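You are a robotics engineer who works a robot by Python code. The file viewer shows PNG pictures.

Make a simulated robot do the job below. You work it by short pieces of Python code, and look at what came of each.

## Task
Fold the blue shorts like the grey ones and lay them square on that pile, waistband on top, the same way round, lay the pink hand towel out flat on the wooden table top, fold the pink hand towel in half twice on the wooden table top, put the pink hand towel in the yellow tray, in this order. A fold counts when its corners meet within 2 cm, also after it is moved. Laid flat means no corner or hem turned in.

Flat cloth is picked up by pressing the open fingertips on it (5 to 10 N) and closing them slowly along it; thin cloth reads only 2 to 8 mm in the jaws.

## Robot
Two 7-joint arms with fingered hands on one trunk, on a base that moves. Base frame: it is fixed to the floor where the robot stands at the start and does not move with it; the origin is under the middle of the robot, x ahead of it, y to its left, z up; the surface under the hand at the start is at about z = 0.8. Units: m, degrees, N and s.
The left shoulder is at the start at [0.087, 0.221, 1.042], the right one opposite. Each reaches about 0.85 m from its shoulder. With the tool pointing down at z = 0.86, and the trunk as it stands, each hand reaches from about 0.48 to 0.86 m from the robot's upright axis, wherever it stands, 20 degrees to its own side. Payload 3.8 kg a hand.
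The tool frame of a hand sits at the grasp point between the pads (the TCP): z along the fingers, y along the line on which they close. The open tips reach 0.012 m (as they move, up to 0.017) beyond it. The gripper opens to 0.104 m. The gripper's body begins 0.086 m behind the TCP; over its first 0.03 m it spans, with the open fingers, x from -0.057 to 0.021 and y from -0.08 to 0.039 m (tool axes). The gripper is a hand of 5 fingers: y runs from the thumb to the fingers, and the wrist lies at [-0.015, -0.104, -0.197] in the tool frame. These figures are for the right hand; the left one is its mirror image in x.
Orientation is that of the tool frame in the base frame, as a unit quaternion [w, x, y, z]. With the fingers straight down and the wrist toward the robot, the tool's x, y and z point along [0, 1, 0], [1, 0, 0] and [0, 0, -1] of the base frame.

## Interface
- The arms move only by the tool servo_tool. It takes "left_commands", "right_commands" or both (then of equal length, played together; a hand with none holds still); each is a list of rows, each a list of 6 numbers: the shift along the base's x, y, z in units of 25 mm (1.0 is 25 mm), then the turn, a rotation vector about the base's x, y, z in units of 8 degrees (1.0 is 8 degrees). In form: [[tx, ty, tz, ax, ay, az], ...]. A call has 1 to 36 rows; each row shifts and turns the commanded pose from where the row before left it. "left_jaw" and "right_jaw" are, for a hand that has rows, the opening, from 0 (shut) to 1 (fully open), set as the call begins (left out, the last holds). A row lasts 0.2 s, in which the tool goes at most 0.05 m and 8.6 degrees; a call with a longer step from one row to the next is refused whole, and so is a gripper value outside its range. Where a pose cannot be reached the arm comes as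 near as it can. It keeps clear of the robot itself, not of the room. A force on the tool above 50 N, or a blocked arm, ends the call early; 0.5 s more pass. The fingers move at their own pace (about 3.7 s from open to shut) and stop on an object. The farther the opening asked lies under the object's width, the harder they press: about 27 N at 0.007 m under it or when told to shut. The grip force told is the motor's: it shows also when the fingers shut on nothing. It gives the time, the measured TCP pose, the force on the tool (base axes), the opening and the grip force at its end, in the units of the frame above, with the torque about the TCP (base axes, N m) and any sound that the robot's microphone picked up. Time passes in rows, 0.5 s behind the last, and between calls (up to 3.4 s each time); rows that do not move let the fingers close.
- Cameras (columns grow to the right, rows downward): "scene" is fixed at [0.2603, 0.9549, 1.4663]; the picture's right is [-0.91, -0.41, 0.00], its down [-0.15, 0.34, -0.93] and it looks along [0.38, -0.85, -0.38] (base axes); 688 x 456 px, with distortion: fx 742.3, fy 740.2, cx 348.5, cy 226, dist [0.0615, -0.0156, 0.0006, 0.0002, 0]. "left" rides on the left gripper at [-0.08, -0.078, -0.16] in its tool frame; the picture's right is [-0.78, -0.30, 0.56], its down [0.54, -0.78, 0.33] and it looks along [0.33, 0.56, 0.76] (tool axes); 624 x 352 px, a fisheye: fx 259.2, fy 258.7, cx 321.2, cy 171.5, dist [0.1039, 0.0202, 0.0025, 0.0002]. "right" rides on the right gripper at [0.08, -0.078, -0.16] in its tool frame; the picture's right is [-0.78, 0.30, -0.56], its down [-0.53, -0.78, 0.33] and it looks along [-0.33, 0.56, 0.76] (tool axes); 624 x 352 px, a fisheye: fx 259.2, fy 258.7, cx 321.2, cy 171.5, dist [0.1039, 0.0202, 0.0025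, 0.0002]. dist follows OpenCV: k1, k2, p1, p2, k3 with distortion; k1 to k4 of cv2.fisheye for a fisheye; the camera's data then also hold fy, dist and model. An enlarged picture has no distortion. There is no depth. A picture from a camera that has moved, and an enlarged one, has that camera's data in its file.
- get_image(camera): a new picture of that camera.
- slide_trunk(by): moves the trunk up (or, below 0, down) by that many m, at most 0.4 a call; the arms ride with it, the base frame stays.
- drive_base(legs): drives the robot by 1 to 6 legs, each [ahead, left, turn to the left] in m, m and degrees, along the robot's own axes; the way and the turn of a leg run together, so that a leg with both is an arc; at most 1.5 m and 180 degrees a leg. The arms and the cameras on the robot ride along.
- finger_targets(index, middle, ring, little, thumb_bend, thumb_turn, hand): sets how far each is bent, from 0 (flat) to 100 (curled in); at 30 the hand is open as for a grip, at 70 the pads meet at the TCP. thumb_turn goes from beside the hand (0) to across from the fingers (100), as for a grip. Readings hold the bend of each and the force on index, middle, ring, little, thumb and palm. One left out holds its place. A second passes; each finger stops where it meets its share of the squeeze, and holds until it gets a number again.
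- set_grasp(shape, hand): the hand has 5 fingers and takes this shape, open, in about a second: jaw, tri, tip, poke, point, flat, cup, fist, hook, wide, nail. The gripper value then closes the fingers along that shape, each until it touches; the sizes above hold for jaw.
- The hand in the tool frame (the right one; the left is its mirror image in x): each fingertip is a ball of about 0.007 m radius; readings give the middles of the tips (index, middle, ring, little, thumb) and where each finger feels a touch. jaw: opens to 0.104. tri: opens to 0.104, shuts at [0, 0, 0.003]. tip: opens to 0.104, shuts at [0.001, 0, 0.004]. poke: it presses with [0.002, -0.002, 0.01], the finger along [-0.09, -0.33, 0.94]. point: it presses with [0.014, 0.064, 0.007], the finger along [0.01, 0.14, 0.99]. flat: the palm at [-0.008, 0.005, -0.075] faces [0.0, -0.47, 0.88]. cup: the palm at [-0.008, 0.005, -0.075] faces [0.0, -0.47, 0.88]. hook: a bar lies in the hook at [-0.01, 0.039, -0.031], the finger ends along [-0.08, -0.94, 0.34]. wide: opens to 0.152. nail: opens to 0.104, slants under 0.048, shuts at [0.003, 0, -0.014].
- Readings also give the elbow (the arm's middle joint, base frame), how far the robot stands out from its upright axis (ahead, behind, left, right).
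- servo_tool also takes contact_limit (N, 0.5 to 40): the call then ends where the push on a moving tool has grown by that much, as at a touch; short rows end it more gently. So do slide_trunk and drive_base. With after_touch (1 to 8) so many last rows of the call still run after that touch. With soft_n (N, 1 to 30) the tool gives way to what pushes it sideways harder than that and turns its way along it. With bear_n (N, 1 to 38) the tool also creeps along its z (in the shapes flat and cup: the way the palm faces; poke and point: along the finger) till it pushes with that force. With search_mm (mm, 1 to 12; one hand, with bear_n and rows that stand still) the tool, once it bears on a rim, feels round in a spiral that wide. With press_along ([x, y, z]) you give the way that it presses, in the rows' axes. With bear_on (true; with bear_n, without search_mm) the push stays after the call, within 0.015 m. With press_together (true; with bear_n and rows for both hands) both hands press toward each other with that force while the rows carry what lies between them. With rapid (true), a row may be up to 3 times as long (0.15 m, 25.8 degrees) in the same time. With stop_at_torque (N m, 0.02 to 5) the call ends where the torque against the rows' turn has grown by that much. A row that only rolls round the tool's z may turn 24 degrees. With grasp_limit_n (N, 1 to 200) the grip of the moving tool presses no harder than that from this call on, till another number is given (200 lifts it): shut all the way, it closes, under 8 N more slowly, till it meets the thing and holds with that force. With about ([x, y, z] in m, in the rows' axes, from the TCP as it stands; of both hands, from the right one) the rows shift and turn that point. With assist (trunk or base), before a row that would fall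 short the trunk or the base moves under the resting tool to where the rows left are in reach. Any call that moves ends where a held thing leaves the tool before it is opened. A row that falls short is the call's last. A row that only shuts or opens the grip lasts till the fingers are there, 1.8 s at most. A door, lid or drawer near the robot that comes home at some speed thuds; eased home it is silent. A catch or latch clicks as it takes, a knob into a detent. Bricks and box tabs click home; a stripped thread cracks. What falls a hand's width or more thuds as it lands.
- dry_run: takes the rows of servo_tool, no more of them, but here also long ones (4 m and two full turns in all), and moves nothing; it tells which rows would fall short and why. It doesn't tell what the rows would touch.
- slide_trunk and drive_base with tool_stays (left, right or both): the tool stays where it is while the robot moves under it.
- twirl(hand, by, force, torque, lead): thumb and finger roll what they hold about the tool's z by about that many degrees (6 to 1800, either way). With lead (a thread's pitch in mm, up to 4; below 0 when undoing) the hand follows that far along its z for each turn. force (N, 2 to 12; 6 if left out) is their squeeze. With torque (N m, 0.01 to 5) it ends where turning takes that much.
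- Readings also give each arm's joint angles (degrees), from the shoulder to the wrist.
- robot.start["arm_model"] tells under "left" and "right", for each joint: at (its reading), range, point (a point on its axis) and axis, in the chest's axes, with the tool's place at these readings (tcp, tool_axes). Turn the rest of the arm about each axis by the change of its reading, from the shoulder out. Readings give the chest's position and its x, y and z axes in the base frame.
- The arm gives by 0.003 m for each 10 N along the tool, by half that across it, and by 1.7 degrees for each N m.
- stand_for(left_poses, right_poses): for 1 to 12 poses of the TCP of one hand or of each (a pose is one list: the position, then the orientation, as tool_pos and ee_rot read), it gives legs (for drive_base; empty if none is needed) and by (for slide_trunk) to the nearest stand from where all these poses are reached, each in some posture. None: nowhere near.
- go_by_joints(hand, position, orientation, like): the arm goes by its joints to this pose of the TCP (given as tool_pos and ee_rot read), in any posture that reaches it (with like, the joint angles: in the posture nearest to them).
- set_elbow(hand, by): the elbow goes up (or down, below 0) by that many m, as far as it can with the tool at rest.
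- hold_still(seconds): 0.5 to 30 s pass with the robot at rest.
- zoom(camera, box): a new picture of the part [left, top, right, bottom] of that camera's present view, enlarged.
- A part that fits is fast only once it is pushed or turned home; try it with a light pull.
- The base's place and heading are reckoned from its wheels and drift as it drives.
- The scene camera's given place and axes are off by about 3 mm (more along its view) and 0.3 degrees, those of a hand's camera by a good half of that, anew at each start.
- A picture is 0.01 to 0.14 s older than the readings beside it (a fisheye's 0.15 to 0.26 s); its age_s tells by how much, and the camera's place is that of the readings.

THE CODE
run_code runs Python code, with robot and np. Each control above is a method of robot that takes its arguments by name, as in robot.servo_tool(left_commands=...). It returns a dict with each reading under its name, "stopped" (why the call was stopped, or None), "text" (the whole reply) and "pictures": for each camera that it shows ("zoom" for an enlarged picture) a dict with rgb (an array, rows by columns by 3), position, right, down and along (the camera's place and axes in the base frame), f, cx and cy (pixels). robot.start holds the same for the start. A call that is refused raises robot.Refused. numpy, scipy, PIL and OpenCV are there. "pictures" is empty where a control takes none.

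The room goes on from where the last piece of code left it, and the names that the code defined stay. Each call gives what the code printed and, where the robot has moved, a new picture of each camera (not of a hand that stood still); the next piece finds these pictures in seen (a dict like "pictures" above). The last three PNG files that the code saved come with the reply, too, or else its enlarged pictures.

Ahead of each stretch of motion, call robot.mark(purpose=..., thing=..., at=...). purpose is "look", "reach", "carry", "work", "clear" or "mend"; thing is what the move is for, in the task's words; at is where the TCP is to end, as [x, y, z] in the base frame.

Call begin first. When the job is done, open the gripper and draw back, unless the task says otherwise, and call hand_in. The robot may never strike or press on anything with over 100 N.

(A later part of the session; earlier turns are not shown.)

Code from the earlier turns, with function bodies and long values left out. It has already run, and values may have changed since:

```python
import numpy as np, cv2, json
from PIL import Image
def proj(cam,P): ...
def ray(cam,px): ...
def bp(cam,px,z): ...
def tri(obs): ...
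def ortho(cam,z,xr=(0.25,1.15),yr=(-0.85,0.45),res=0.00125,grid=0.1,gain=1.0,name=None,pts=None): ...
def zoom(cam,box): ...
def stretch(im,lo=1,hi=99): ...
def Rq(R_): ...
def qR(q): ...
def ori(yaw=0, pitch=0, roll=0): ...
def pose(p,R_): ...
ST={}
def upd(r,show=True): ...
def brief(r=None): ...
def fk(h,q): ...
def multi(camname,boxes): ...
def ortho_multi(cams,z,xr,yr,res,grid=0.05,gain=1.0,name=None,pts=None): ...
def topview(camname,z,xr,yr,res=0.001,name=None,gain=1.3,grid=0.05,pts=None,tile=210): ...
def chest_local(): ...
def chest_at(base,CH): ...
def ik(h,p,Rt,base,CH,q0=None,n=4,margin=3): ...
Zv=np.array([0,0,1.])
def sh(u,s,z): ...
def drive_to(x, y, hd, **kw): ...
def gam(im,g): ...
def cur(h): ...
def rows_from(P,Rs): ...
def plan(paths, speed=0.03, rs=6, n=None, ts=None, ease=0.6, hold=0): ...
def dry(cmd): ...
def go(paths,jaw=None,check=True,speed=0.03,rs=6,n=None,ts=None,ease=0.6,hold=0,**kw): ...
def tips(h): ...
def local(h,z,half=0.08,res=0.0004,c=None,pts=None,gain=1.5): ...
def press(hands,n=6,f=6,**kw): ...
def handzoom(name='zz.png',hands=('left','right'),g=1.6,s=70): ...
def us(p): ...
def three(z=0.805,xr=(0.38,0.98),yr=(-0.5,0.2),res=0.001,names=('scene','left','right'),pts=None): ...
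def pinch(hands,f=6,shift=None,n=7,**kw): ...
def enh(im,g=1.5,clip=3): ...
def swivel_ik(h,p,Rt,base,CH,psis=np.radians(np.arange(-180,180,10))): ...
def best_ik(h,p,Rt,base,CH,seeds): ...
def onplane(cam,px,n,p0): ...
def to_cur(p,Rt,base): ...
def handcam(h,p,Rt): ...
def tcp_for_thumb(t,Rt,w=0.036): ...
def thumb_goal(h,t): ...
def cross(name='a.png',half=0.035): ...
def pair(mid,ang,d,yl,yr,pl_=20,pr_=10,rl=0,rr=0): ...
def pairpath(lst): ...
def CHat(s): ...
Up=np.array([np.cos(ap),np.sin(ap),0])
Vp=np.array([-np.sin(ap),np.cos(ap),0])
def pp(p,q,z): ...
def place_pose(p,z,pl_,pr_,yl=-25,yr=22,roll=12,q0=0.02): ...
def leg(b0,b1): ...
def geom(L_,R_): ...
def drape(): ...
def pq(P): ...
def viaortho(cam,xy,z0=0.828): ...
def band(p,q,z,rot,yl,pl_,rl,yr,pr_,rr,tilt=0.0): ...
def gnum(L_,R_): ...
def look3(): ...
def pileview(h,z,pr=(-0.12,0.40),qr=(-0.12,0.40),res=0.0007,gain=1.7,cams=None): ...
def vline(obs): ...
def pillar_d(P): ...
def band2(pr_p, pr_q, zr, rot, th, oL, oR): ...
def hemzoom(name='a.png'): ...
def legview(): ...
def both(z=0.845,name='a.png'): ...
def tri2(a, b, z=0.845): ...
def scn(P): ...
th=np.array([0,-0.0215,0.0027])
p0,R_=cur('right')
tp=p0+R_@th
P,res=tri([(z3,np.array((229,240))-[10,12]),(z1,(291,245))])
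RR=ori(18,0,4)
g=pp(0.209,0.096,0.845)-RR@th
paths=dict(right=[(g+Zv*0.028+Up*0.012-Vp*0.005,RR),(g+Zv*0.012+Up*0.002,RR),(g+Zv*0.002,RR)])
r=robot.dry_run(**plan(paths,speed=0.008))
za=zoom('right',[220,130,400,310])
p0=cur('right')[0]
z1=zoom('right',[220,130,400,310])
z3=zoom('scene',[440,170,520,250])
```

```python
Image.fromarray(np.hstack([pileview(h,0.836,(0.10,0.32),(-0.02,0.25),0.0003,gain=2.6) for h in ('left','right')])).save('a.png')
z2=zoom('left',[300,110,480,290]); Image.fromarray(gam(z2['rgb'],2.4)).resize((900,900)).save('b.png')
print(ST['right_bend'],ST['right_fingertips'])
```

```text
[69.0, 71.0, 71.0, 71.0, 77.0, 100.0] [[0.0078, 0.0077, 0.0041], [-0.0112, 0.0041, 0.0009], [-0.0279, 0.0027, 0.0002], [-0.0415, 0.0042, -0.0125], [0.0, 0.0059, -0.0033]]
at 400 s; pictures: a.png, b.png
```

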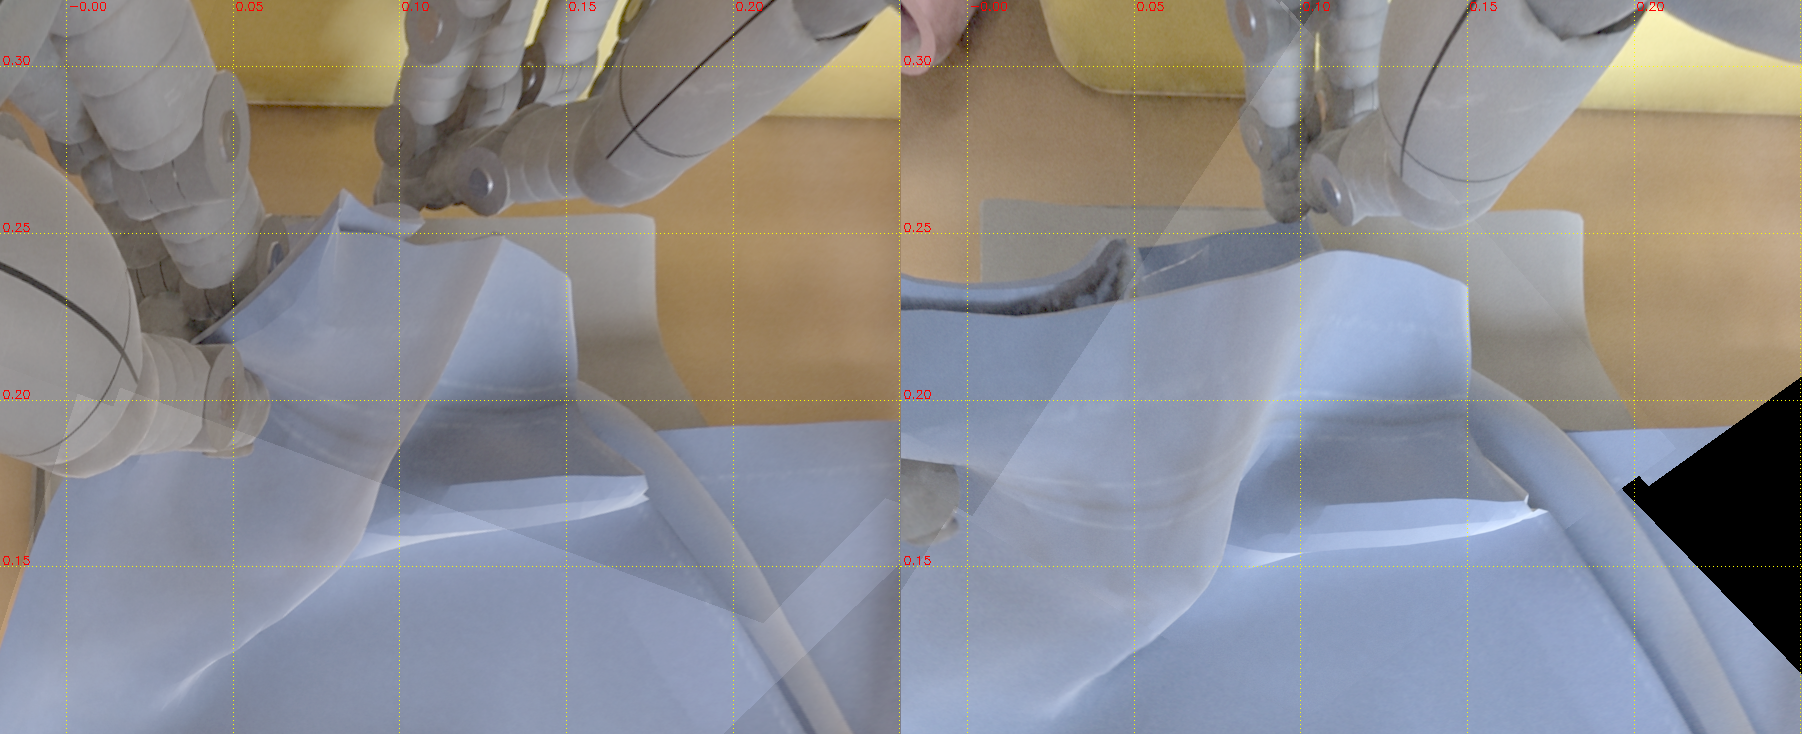

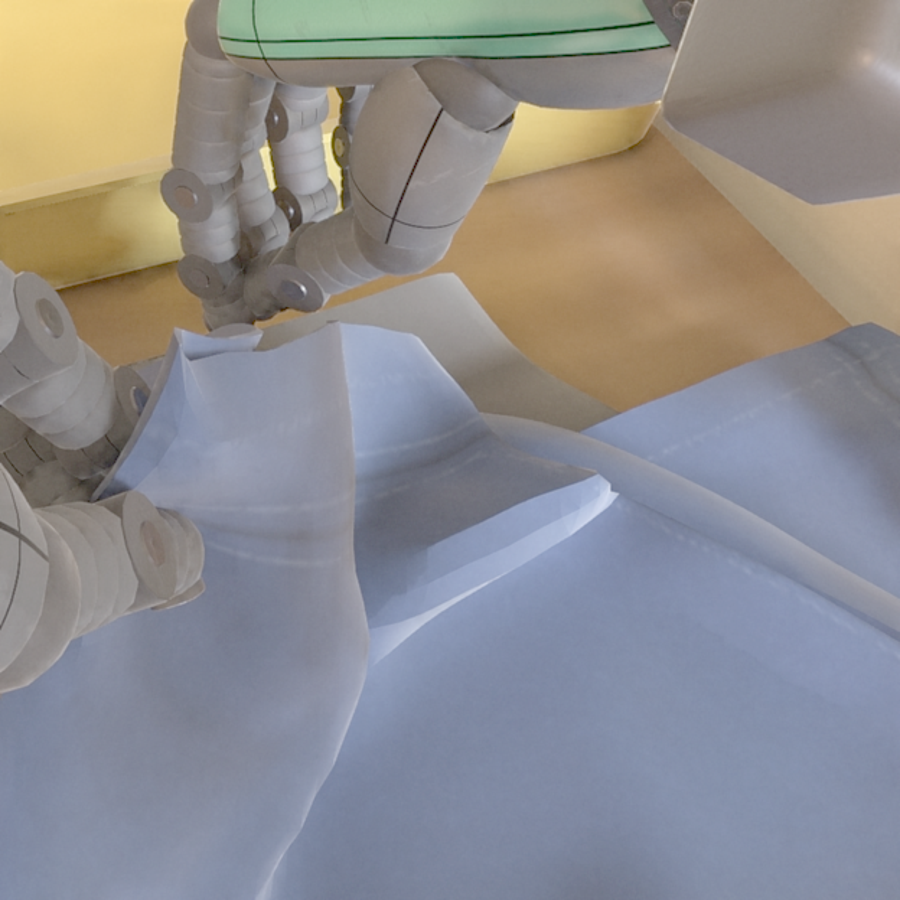

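```python
RR=ori(6,4,2)
g=pp(0.186,0.131,0.850)-RR@th
print(pq(g),g[2])
p0=cur('right')[0]
paths=dict(right=[(p0+Zv*0.025+Up*0.005-Vp*0.015,None),(g+Zv*0.04,RR),(g+Zv*0.003,RR)])
r=robot.dry_run(**plan(paths,speed=0.012)); print(r['text'][:100]); print(geom(cur('left'),(g,RR)))
robot.mark(purpose='mend',thing='blue shorts',at=[float(v) for v in g])
go(paths,speed=0.012,jaw=dict(right=0.3))
press(['right'],n=6,f=6)
print([ (pq(t).tolist(),round(t[2],4)) for t in tips('right')], ST['right_bend'])
za=zoom('right',[220,130,400,310]); z2=zoom('left',[320,130,480,290])
Image.fromarray(np.hstack([gam(za['rgb'],2.6),gam(z2['rgb'],2.6)])).save('a.png')
```

```text
[0.207 0.127] 0.8541915463607216
every row is in reach
right fingertips at the last pose, as now bent (base frame): [[0.643, -0.666, 
wristR [ 0.521 -0.709  1.043] pillar 0.161 camdist 0.138 camR-wristL 0.212 camL-wristR 0.211
extra {"right joints allow a turn about the tool's z of": [120.0, -60.0], 'stops so far': 2}
left [ 0.6052 -0.562   0.9306] F [-0.4, 0.4, 0.2] w 0.0 g 26.9 q [47.8, 28.1, -45.5, 114.0, 20.0, -71.1, 87.3] ff [0.1, 0.0, 0.1, 0.1, 0.1, 0.0]
right [ 0.6359 -0.6745  0.8584] F [0.3, 0.2, 1.9] w 0.0297 g 0.0 q [55.7, 21.3, -35.4, 79.8, 46.4, -68.4, -4.3] ff [0.2, 0.0, 0.1, 0.0, 0.1, 0.0]
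base [0.1113, -0.2916, -28.1] t 403.0
right err [-0.0001  0.0005  0.0012] elbow [0.203, -0.6971, 0.96]
extra {'left_mean force': [-0.39, 0.4, 0.23], 'right_mean force': [0.47, 0.45, 2.79], "right joints allow a turn about the tool's z of": [120.0, -60.0], 'stops so far': 2}
left [ 0.6051 -0.5618  0.9307] F [-0.5, 0.4, 0.1] w 0.0 g 27.6 q [47.8, 28.1, -45.5, 114.0, 20.0, -71.1, 87.3] ff [0.1, 0.0, 0.0, 0.0, 0.1, 0.0]
right [ 0.6363 -0.6742  0.8541] F [0.6, 0.4, 5.0] w 0.0297 g 0.1 q [55.4, 21.2, -35.5, 79.4, 46.2, -67.8, -4.5] ff [0.0, 0.0, 0.1, 0.0, 0.1, 0.0]
base [0.1113, -0.2916, -28.1] t 404.4
[([0.227, 0.116], np.float64(0.8518)), ([0.233, 0.131], np.float64(0.8504)), ([0.235, 0.149], np.float64(0.8549)), ([0.24, 0.163], np.float64(0.867)), ([0.185, 0.131], np.float64(0.8489))] [58.0, 58.0, 58.0, 58.0, 58.0, 100.0]
at 404 s; pictures: scene, right, a.png
```

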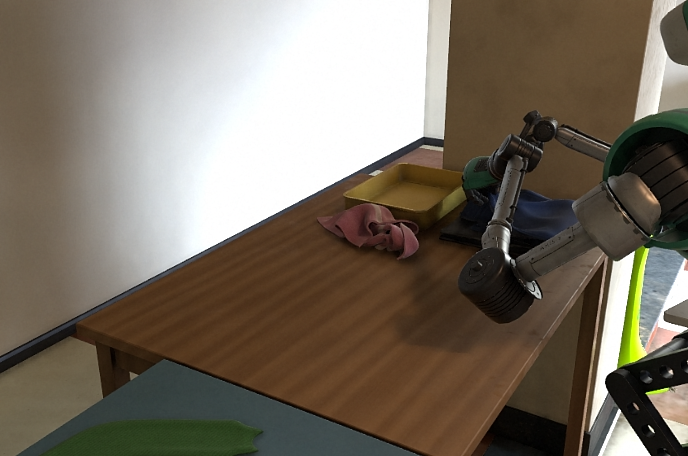

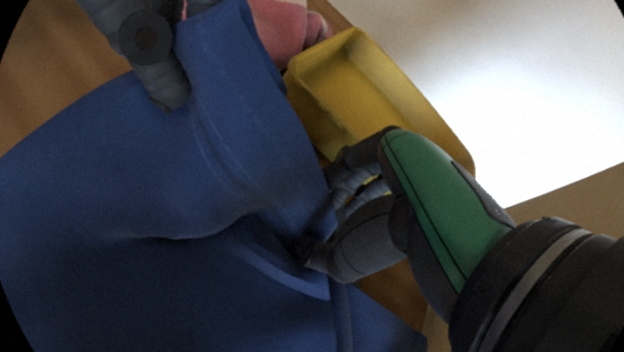

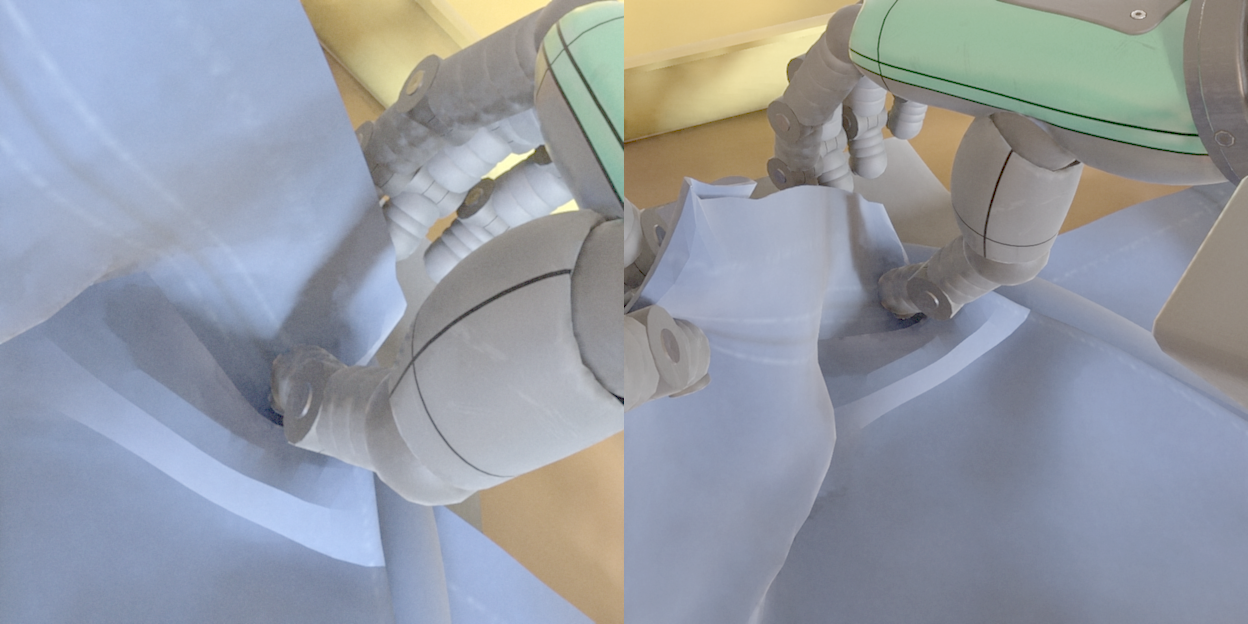

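```python
from PIL import Image
ims={}
for c in ['scene','left','right']:
    r=robot.get_image(camera=c)
    ims[c]=r['pictures'][c]
Image.fromarray(ims['left']['rgb']).resize((1248,704),Image.LANCZOS).save('a.png')
Image.fromarray(ims['right']['rgb']).resize((1248,704),Image.LANCZOS).save('b.png')
Image.fromarray(ims['scene']['rgb']).resize((1376,912),Image.LANCZOS).save('c.png')
```

```text
at 404 s; pictures: a.png, b.png, c.png
```

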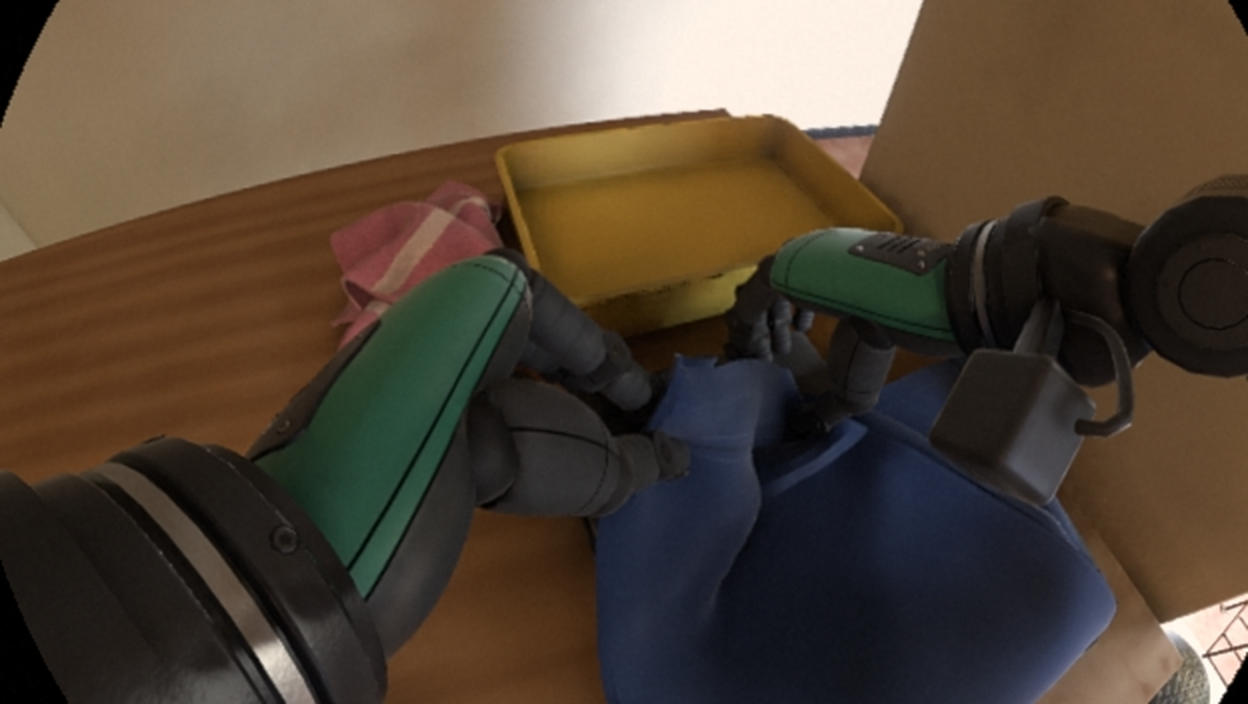

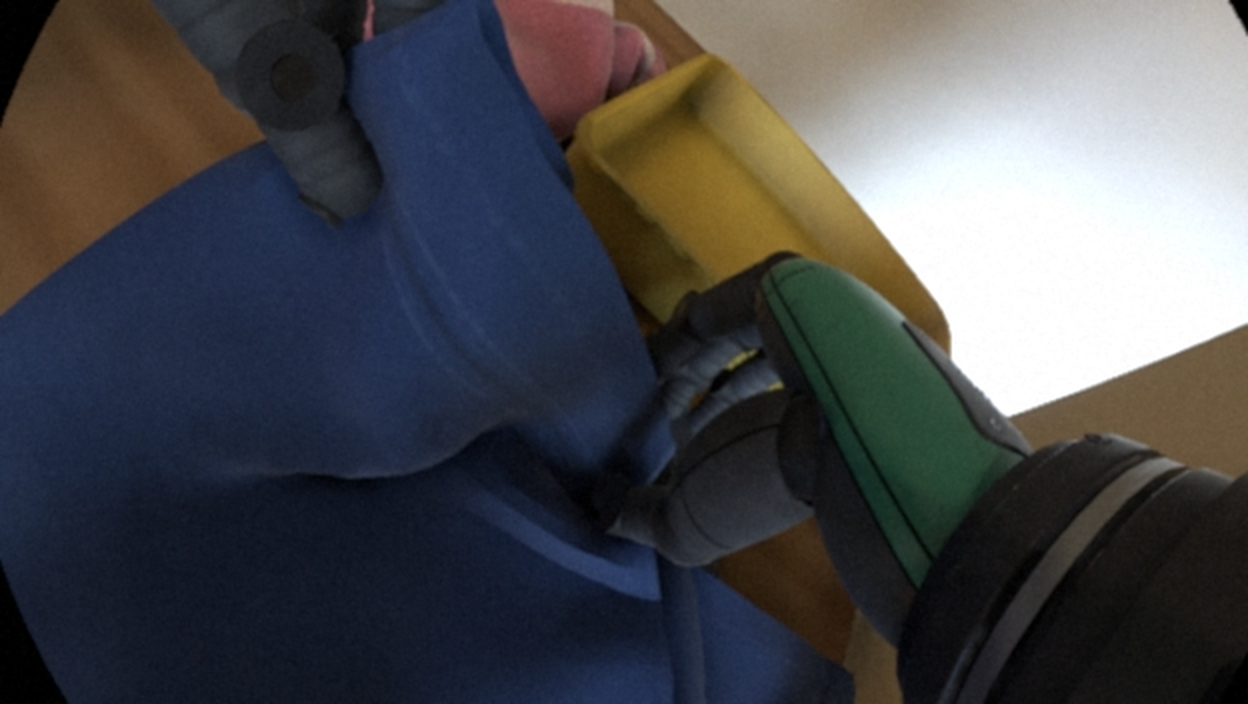

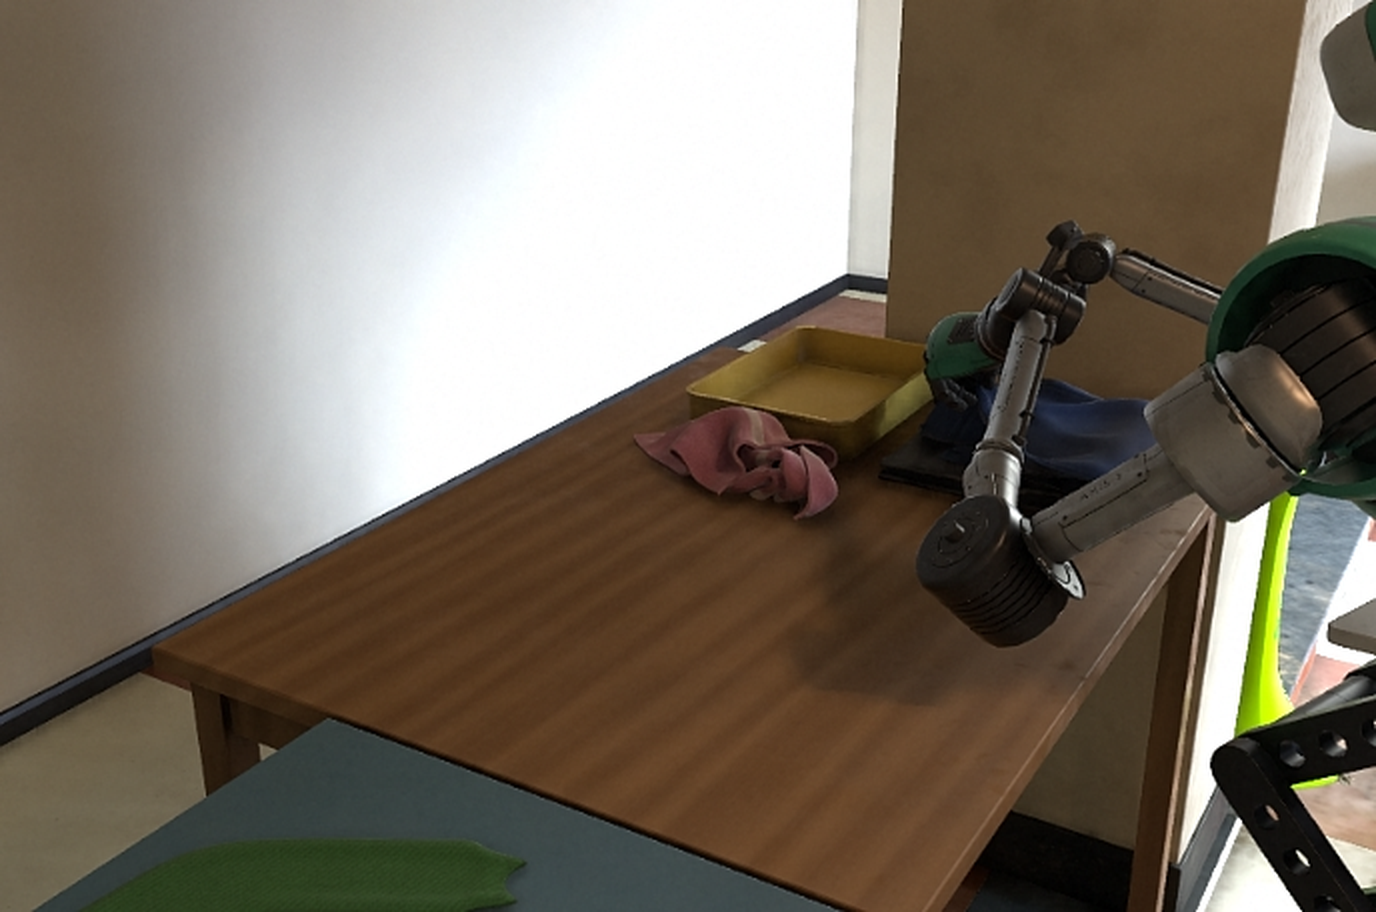

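```python
zl=zoom('left',[300,140,480,270]); zr=zoom('right',[200,130,420,320])
Image.fromarray(gam(zl['rgb'],1.8)).resize((1100,int(1100*zl['rgb'].shape[0]/zl['rgb'].shape[1]))).save('a.png')
Image.fromarray(gam(zr['rgb'],1.8)).resize((1100,int(1100*zr['rgb'].shape[0]/zr['rgb'].shape[1]))).save('b.png')
both(0.845,'c.png')
for h in('left','right'): print(h,pq(cur(h)[0]),cur(h)[0],[ (tuple(pq(t)),round(t[2],3)) for t in tips(h)],ST[h+'_wrist_force'])
```

```text
left [0.165 0.017] [ 0.6051 -0.5618  0.9307] [((np.float64(0.171), np.float64(0.026)), np.float64(0.931)), ((np.float64(0.17), np.float64(0.013)), np.float64(0.921)), ((np.float64(0.167), np.float64(-0.003)), np.float64(0.913)), ((np.float64(0.171), np.float64(-0.023)), np.float64(0.912)), ((np.float64(0.157), np.float64(0.02)), np.float64(0.928))] [-0.5, 0.4, 0.1]
right [0.207 0.126] [ 0.6363 -0.6742  0.8541] [((np.float64(0.227), np.float64(0.116)), np.float64(0.852)), ((np.float64(0.233), np.float64(0.131)), np.float64(0.85)), ((np.float64(0.235), np.float64(0.149)), np.float64(0.855)), ((np.float64(0.24), np.float64(0.163)), np.float64(0.867)), ((np.float64(0.185), np.float64(0.131)), np.float64(0.849))] [0.6, 0.4, 5.0]
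at 404 s; pictures: a.png, b.png, c.png
```

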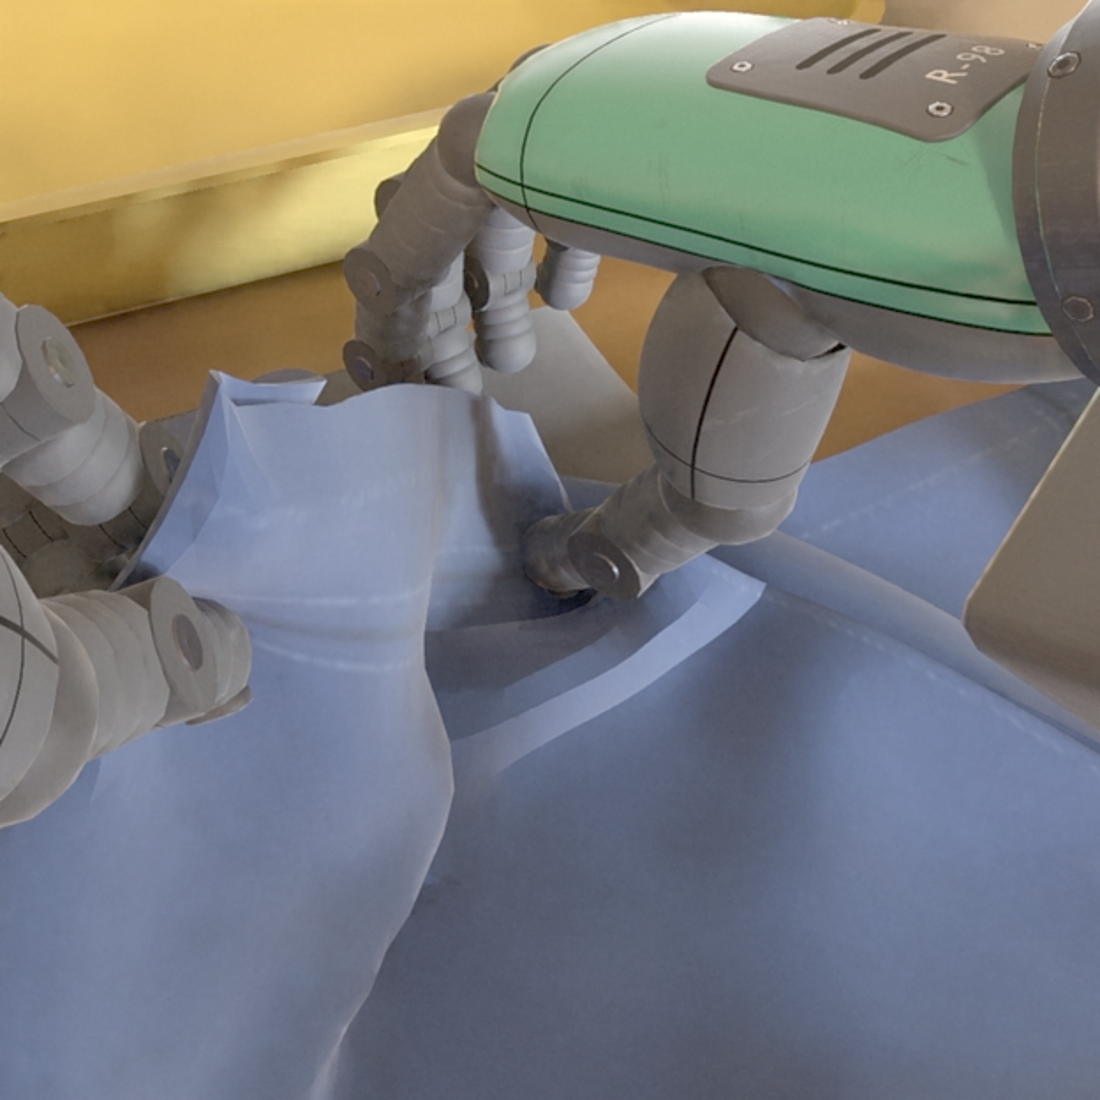

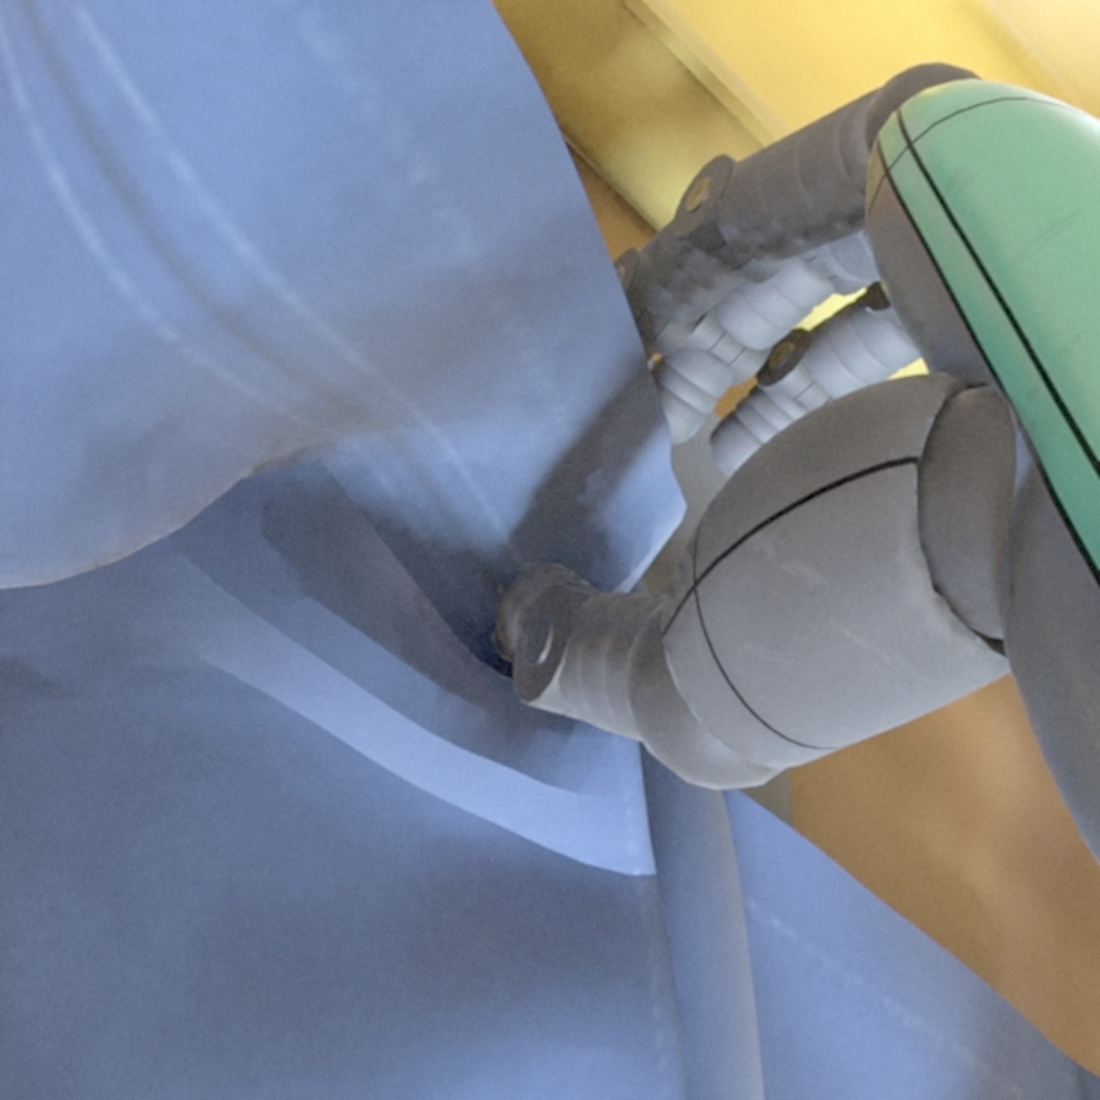

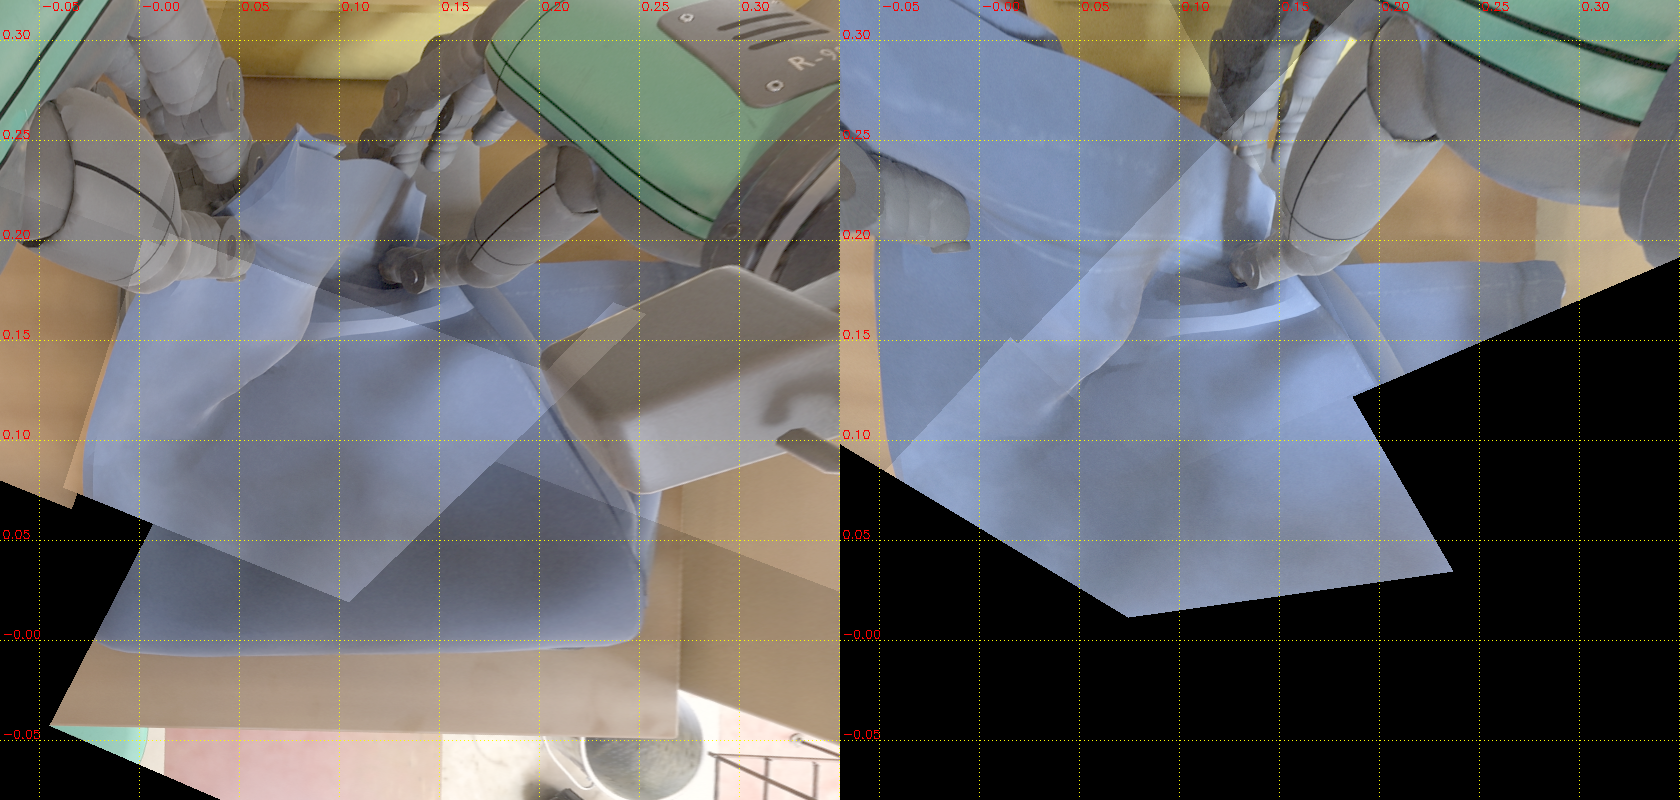

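```python
robot.mark(purpose='reach',thing='blue shorts (outer waistband corner)',at=list(map(float,pp(0.203,0.127,0.855))))
r=pinch(['right'],f=2.5,shift=dict(right=-0.004),n=7)
print(ST['right_grip_width'],ST['right_grasp_force'],ST['right_wrist_force'],pq(cur('right')[0]),cur('right')[0])
zl=zoom('left',[300,140,480,270]); zr=zoom('right',[200,130,420,320])
Image.fromarray(gam(zl['rgb'],1.8)).resize((900,int(900*zl['rgb'].shape[0]/zl['rgb'].shape[1]))).save('a.png')
Image.fromarray(gam(zr['rgb'],1.8)).resize((900,int(900*zr['rgb'].shape[0]/zr['rgb'].shape[1]))).save('b.png')
```

```text
extra {"right joints allow a turn about the tool's z of": [130.0, -60.0], 'stops so far': 2}
left [ 0.6053 -0.562   0.9304] F [-0.5, 0.3, 0.1] w 0.0 g 26.7 q [47.8, 28.1, -45.5, 114.0, 20.0, -71.1, 87.3] ff [0.1, 0.1, 0.0, 0.0, 0.0, 0.0]
right [ 0.6326 -0.6746  0.8516] F [1.7, -0.1, 2.4] w 0.0 g 26.5 q [54.6, 21.8, -35.3, 80.5, 46.2, -67.8, -4.3] ff [0.0, 0.0, 0.0, 0.0, 0.1, 0.1]
base [0.1113, -0.2916, -28.1] t 407.6
0.0 26.5 [1.7, -0.1, 2.4] [0.203 0.127] [ 0.6326 -0.6746  0.8516]
at 408 s; pictures: scene, right, a.png, b.png
```

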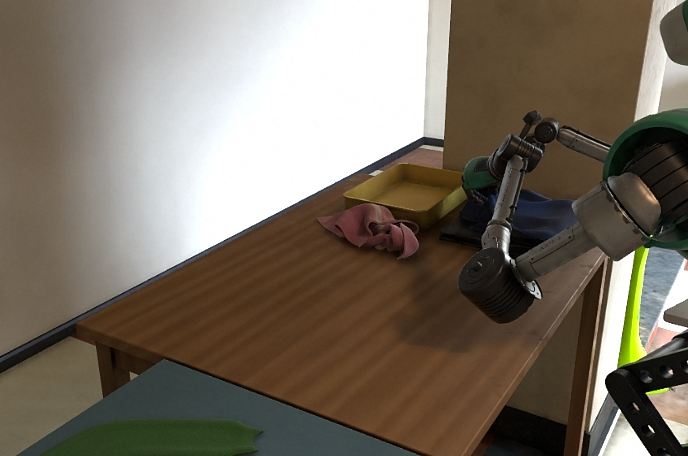

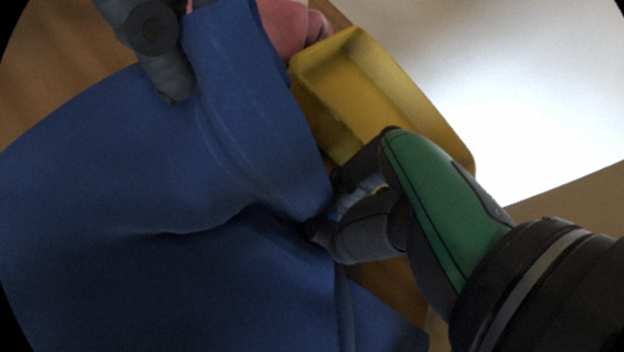

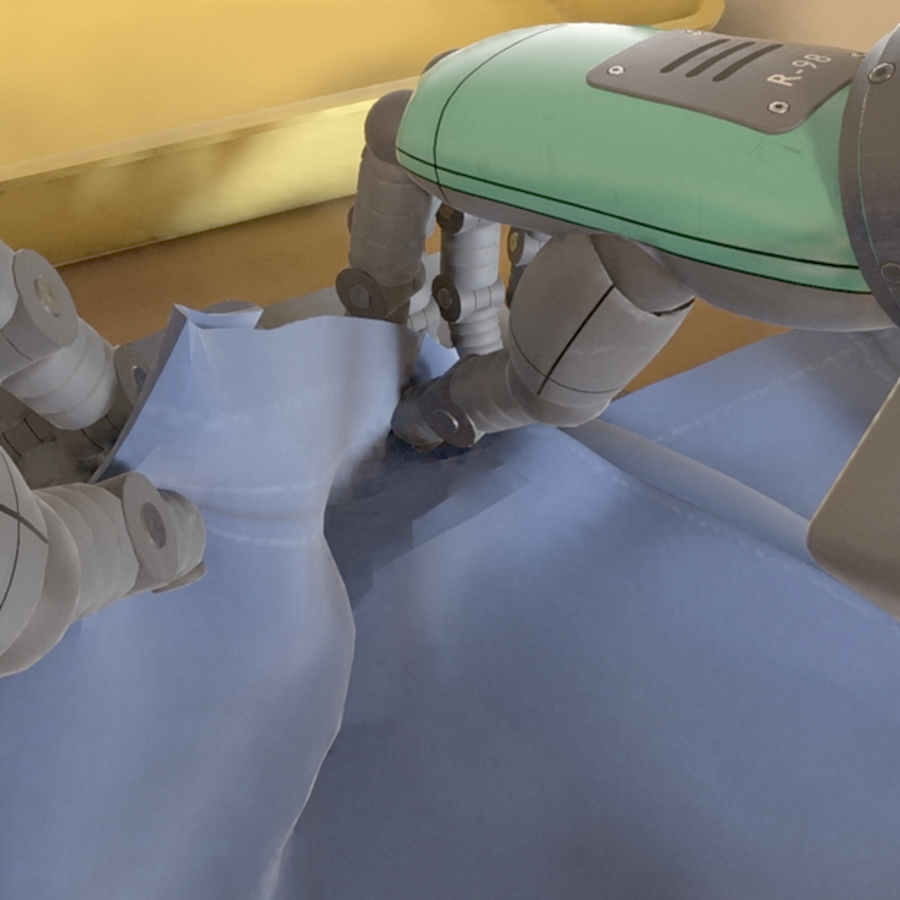

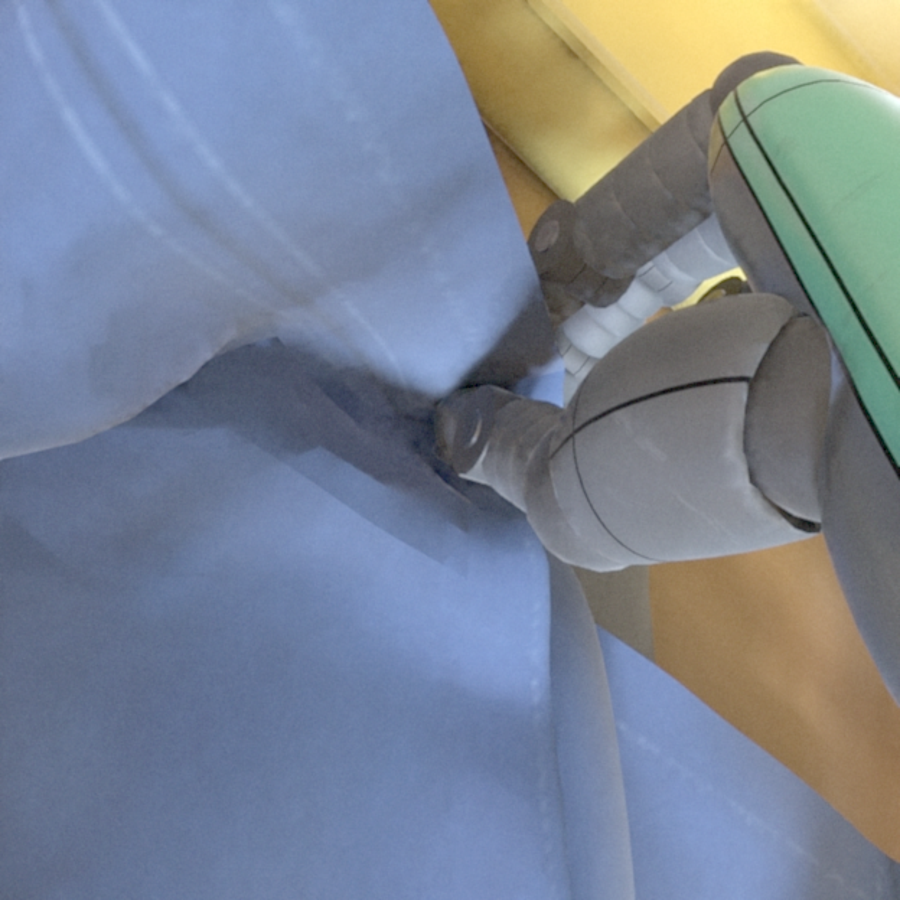

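```python
tgt=pp(0.165,0.165,0.915)
robot.mark(purpose='mend',thing='blue shorts (outer waistband corner)',at=list(map(float,tgt)))
paths=dict(right=[(pp(0.195,0.14,0.885),ori(6,4,2)),(tgt,ori(4,4,2))])
print(geom(cur('left'),paths['right'][-1]))
d=robot.dry_run(**plan(paths,speed=0.015)); print(d['text'][:200])
if 'every row is in reach' in d['text']:
    go(paths,speed=0.015)
zl=zoom('left',[280,110,500,290]); zr=zoom('right',[180,100,440,330])
Image.fromarray(gam(zl['rgb'],1.8)).resize((1000,int(1000*zl['rgb'].shape[0]/zl['rgb'].shape[1]))).save('a.png')
Image.fromarray(gam(zr['rgb'],1.8)).resize((1000,int(1000*zr['rgb'].shape[0]/zr['rgb'].shape[1]))).save('b.png')
```

```text
wristR [ 0.475 -0.739  1.104] pillar 0.125 camdist 0.141 camR-wristL 0.236 camL-wristR 0.239
every row is in reach
right fingertips at the last pose, as now bent (base frame): [[0.596, -0.702, 0.91], [0.593, -0.72, 0.911], [0.592, -0.737, 0.912], [0.594, -0.752, 0.925], [0.584, -0.71, 0.912]]
extra {"right joints allow a turn about the tool's z of": [90.0, -80.0], 'stops so far': 2}
left [ 0.6052 -0.5622  0.9305] F [-0.3, 0.0, 0.6] w 0.0 g 26.9 q [47.8, 28.1, -45.5, 114.0, 20.0, -71.1, 87.3] ff [0.0, 0.0, 0.1, 0.1, 0.0, 0.1]
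right [ 0.59   -0.7094  0.9144] F [0.1, 0.5, -0.2] w 0.0 g 26.7 q [55.0, 29.2, -29.8, 90.5, 50.8, -76.6, -1.5] ff [0.1, 0.0, 0.0, 0.0, 0.0, 0.0]
base [0.1113, -0.2916, -28.1] t 409.7
right err [-0.0005 -0.0006 -0.0006] elbow [0.173, -0.726, 0.9699]
at 410 s; pictures: scene, right, a.png, b.png
```

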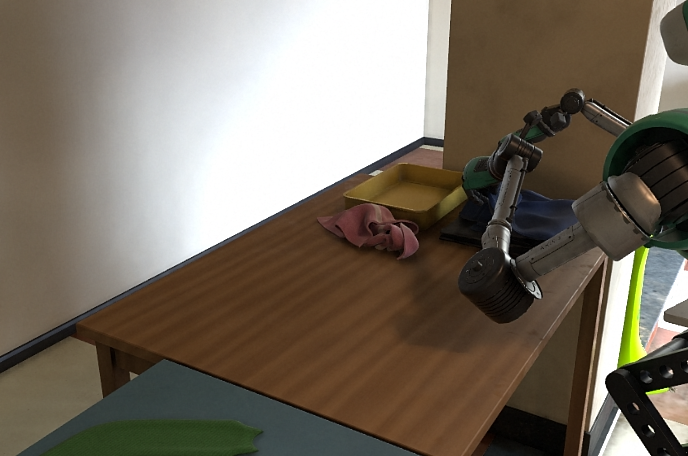

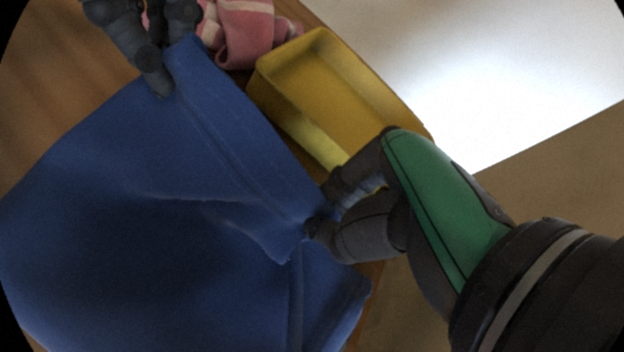

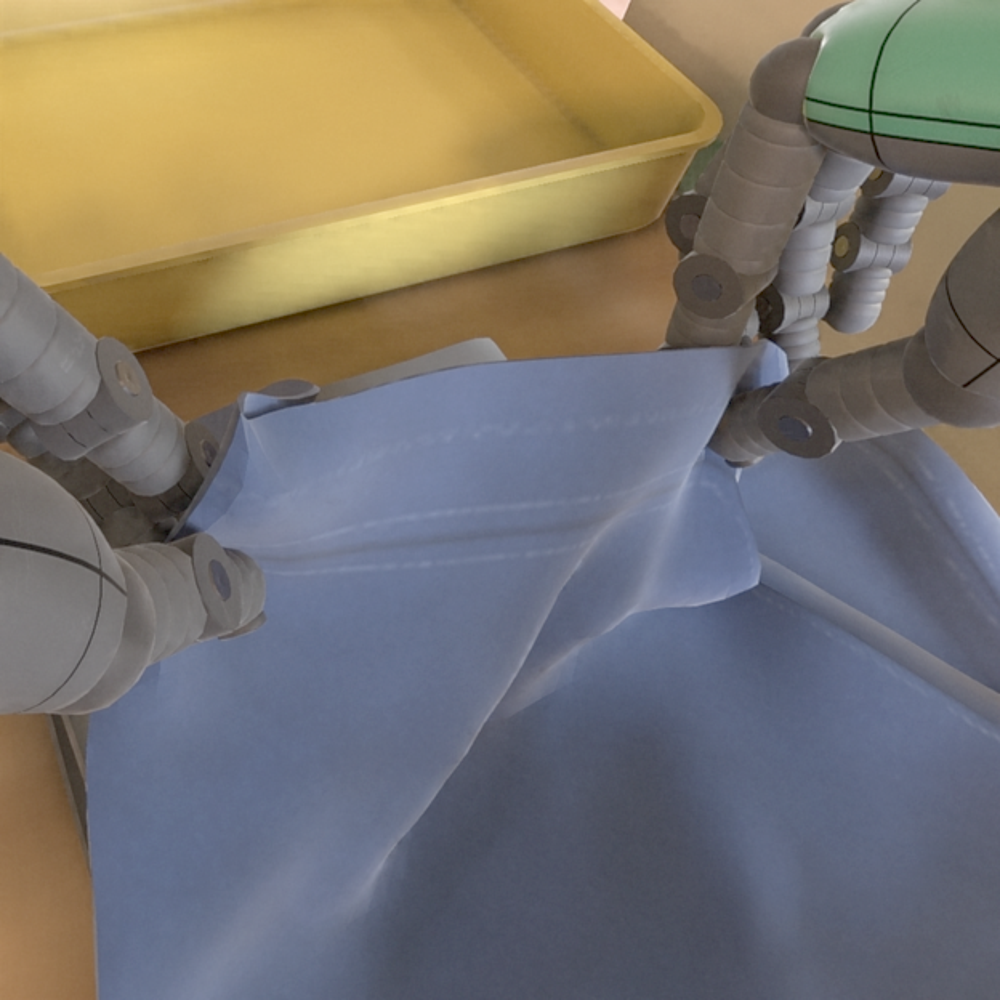

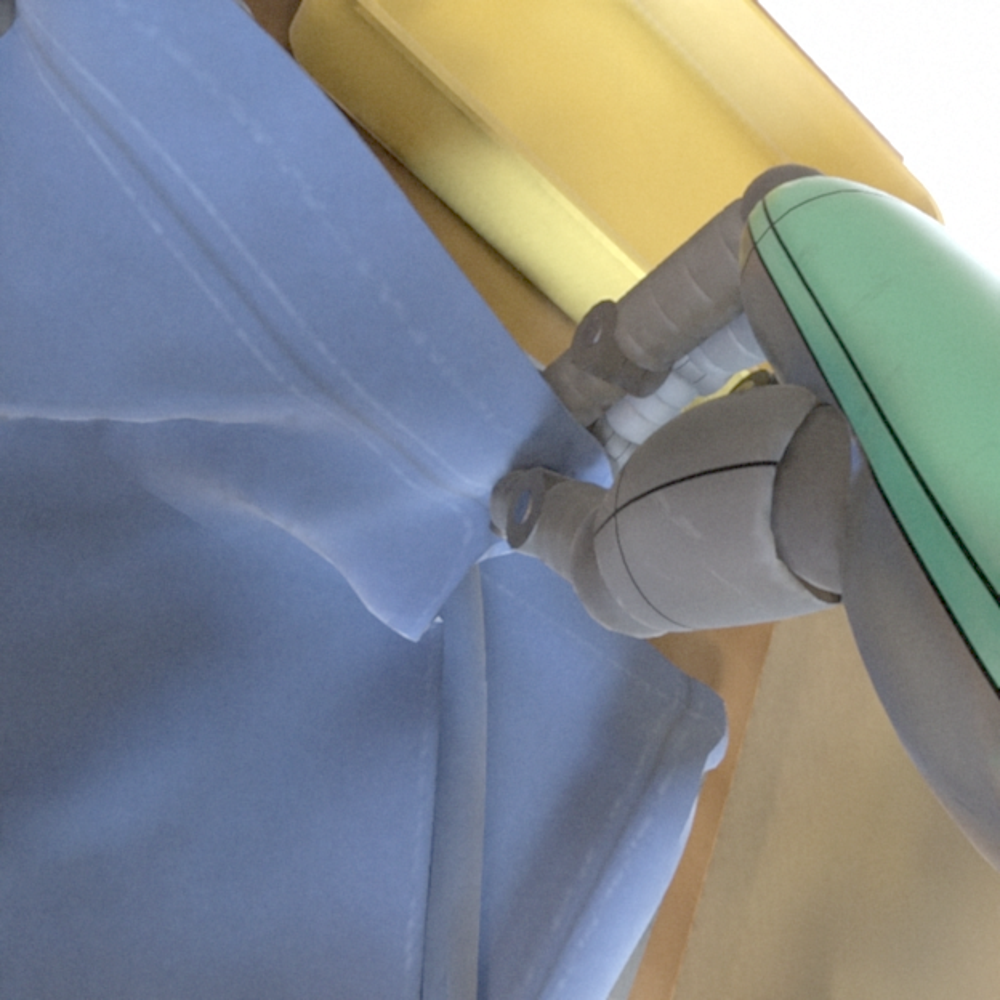

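```python
zs=zoom('scene',[420,130,600,270]); Image.fromarray(gam(zs['rgb'],1.9)).resize((1000,int(1000*zs['rgb'].shape[0]/zs['rgb'].shape[1]))).save('a.png')
L0=cur('left')
for o in [(4,4,2),(0,15,5),(0,20,10),(10,20,10),(-10,15,12),(10,30,8)]:
    paths=dict(right=[(pp(0.115,0.152,0.905),ori(*(np.array(o)+(4,4,2))/2)),(pp(0.075,0.12,0.885),ori(*o))])
    d=robot.dry_run(**plan(paths,speed=0.015))
    print(o,geom(L0,paths['right'][-1]),np.linalg.norm(paths['right'][-1][0]-L0[0]).round(3),d['text'][:120].replace('\n',' '))
```

```text
(4, 4, 2) wristR [ 0.39  -0.685  1.074] pillar 0.167 camdist 0.152 camR-wristL 0.212 camL-wristR 0.227 0.144 every row is in reach right fingertips at the last pose, as now bent (base frame): [[0.511, -0.647, 0.881], [0.508, -0.6
(0, 15, 5) wristR [ 0.355 -0.687  1.046] pillar 0.162 camdist 0.179 camR-wristL 0.229 camL-wristR 0.256 0.144 every row is in reach right fingertips at the last pose, as now bent (base frame): [[0.512, -0.647, 0.882], [0.508, -0.6
(0, 20, 10) wristR [ 0.342 -0.704  1.029] pillar 0.145 camdist 0.199 camR-wristL 0.250 camL-wristR 0.280 0.144 every row is in reach right fingertips at the last pose, as now bent (base frame): [[0.512, -0.647, 0.883], [0.509, -0.6
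(10, 20, 10) wristR [ 0.353 -0.732  1.029] pillar 0.117 camdist 0.217 camR-wristL 0.273 camL-wristR 0.293 0.144 every row is in reach right fingertips at the last pose, as now bent (base frame): [[0.511, -0.646, 0.883], [0.511, -0.6
(-10, 15, 12) wristR [ 0.349 -0.684  1.041] pillar 0.165 camdist 0.170 camR-wristL 0.224 camL-wristR 0.258 0.144 every row is in reach right fingertips at the last pose, as now bent (base frame): [[0.513, -0.648, 0.883], [0.507, -0.6
(10, 30, 8) wristR [ 0.329 -0.729  1.   ] pillar 0.123 camdist 0.242 camR-wristL 0.289 camL-wristR 0.314 0.144 every row is in reach right fingertips at the last pose, as now bent (base frame): [[0.511, -0.646, 0.884], [0.511, -0.6
at 410 s; pictures: scene, a.png
```

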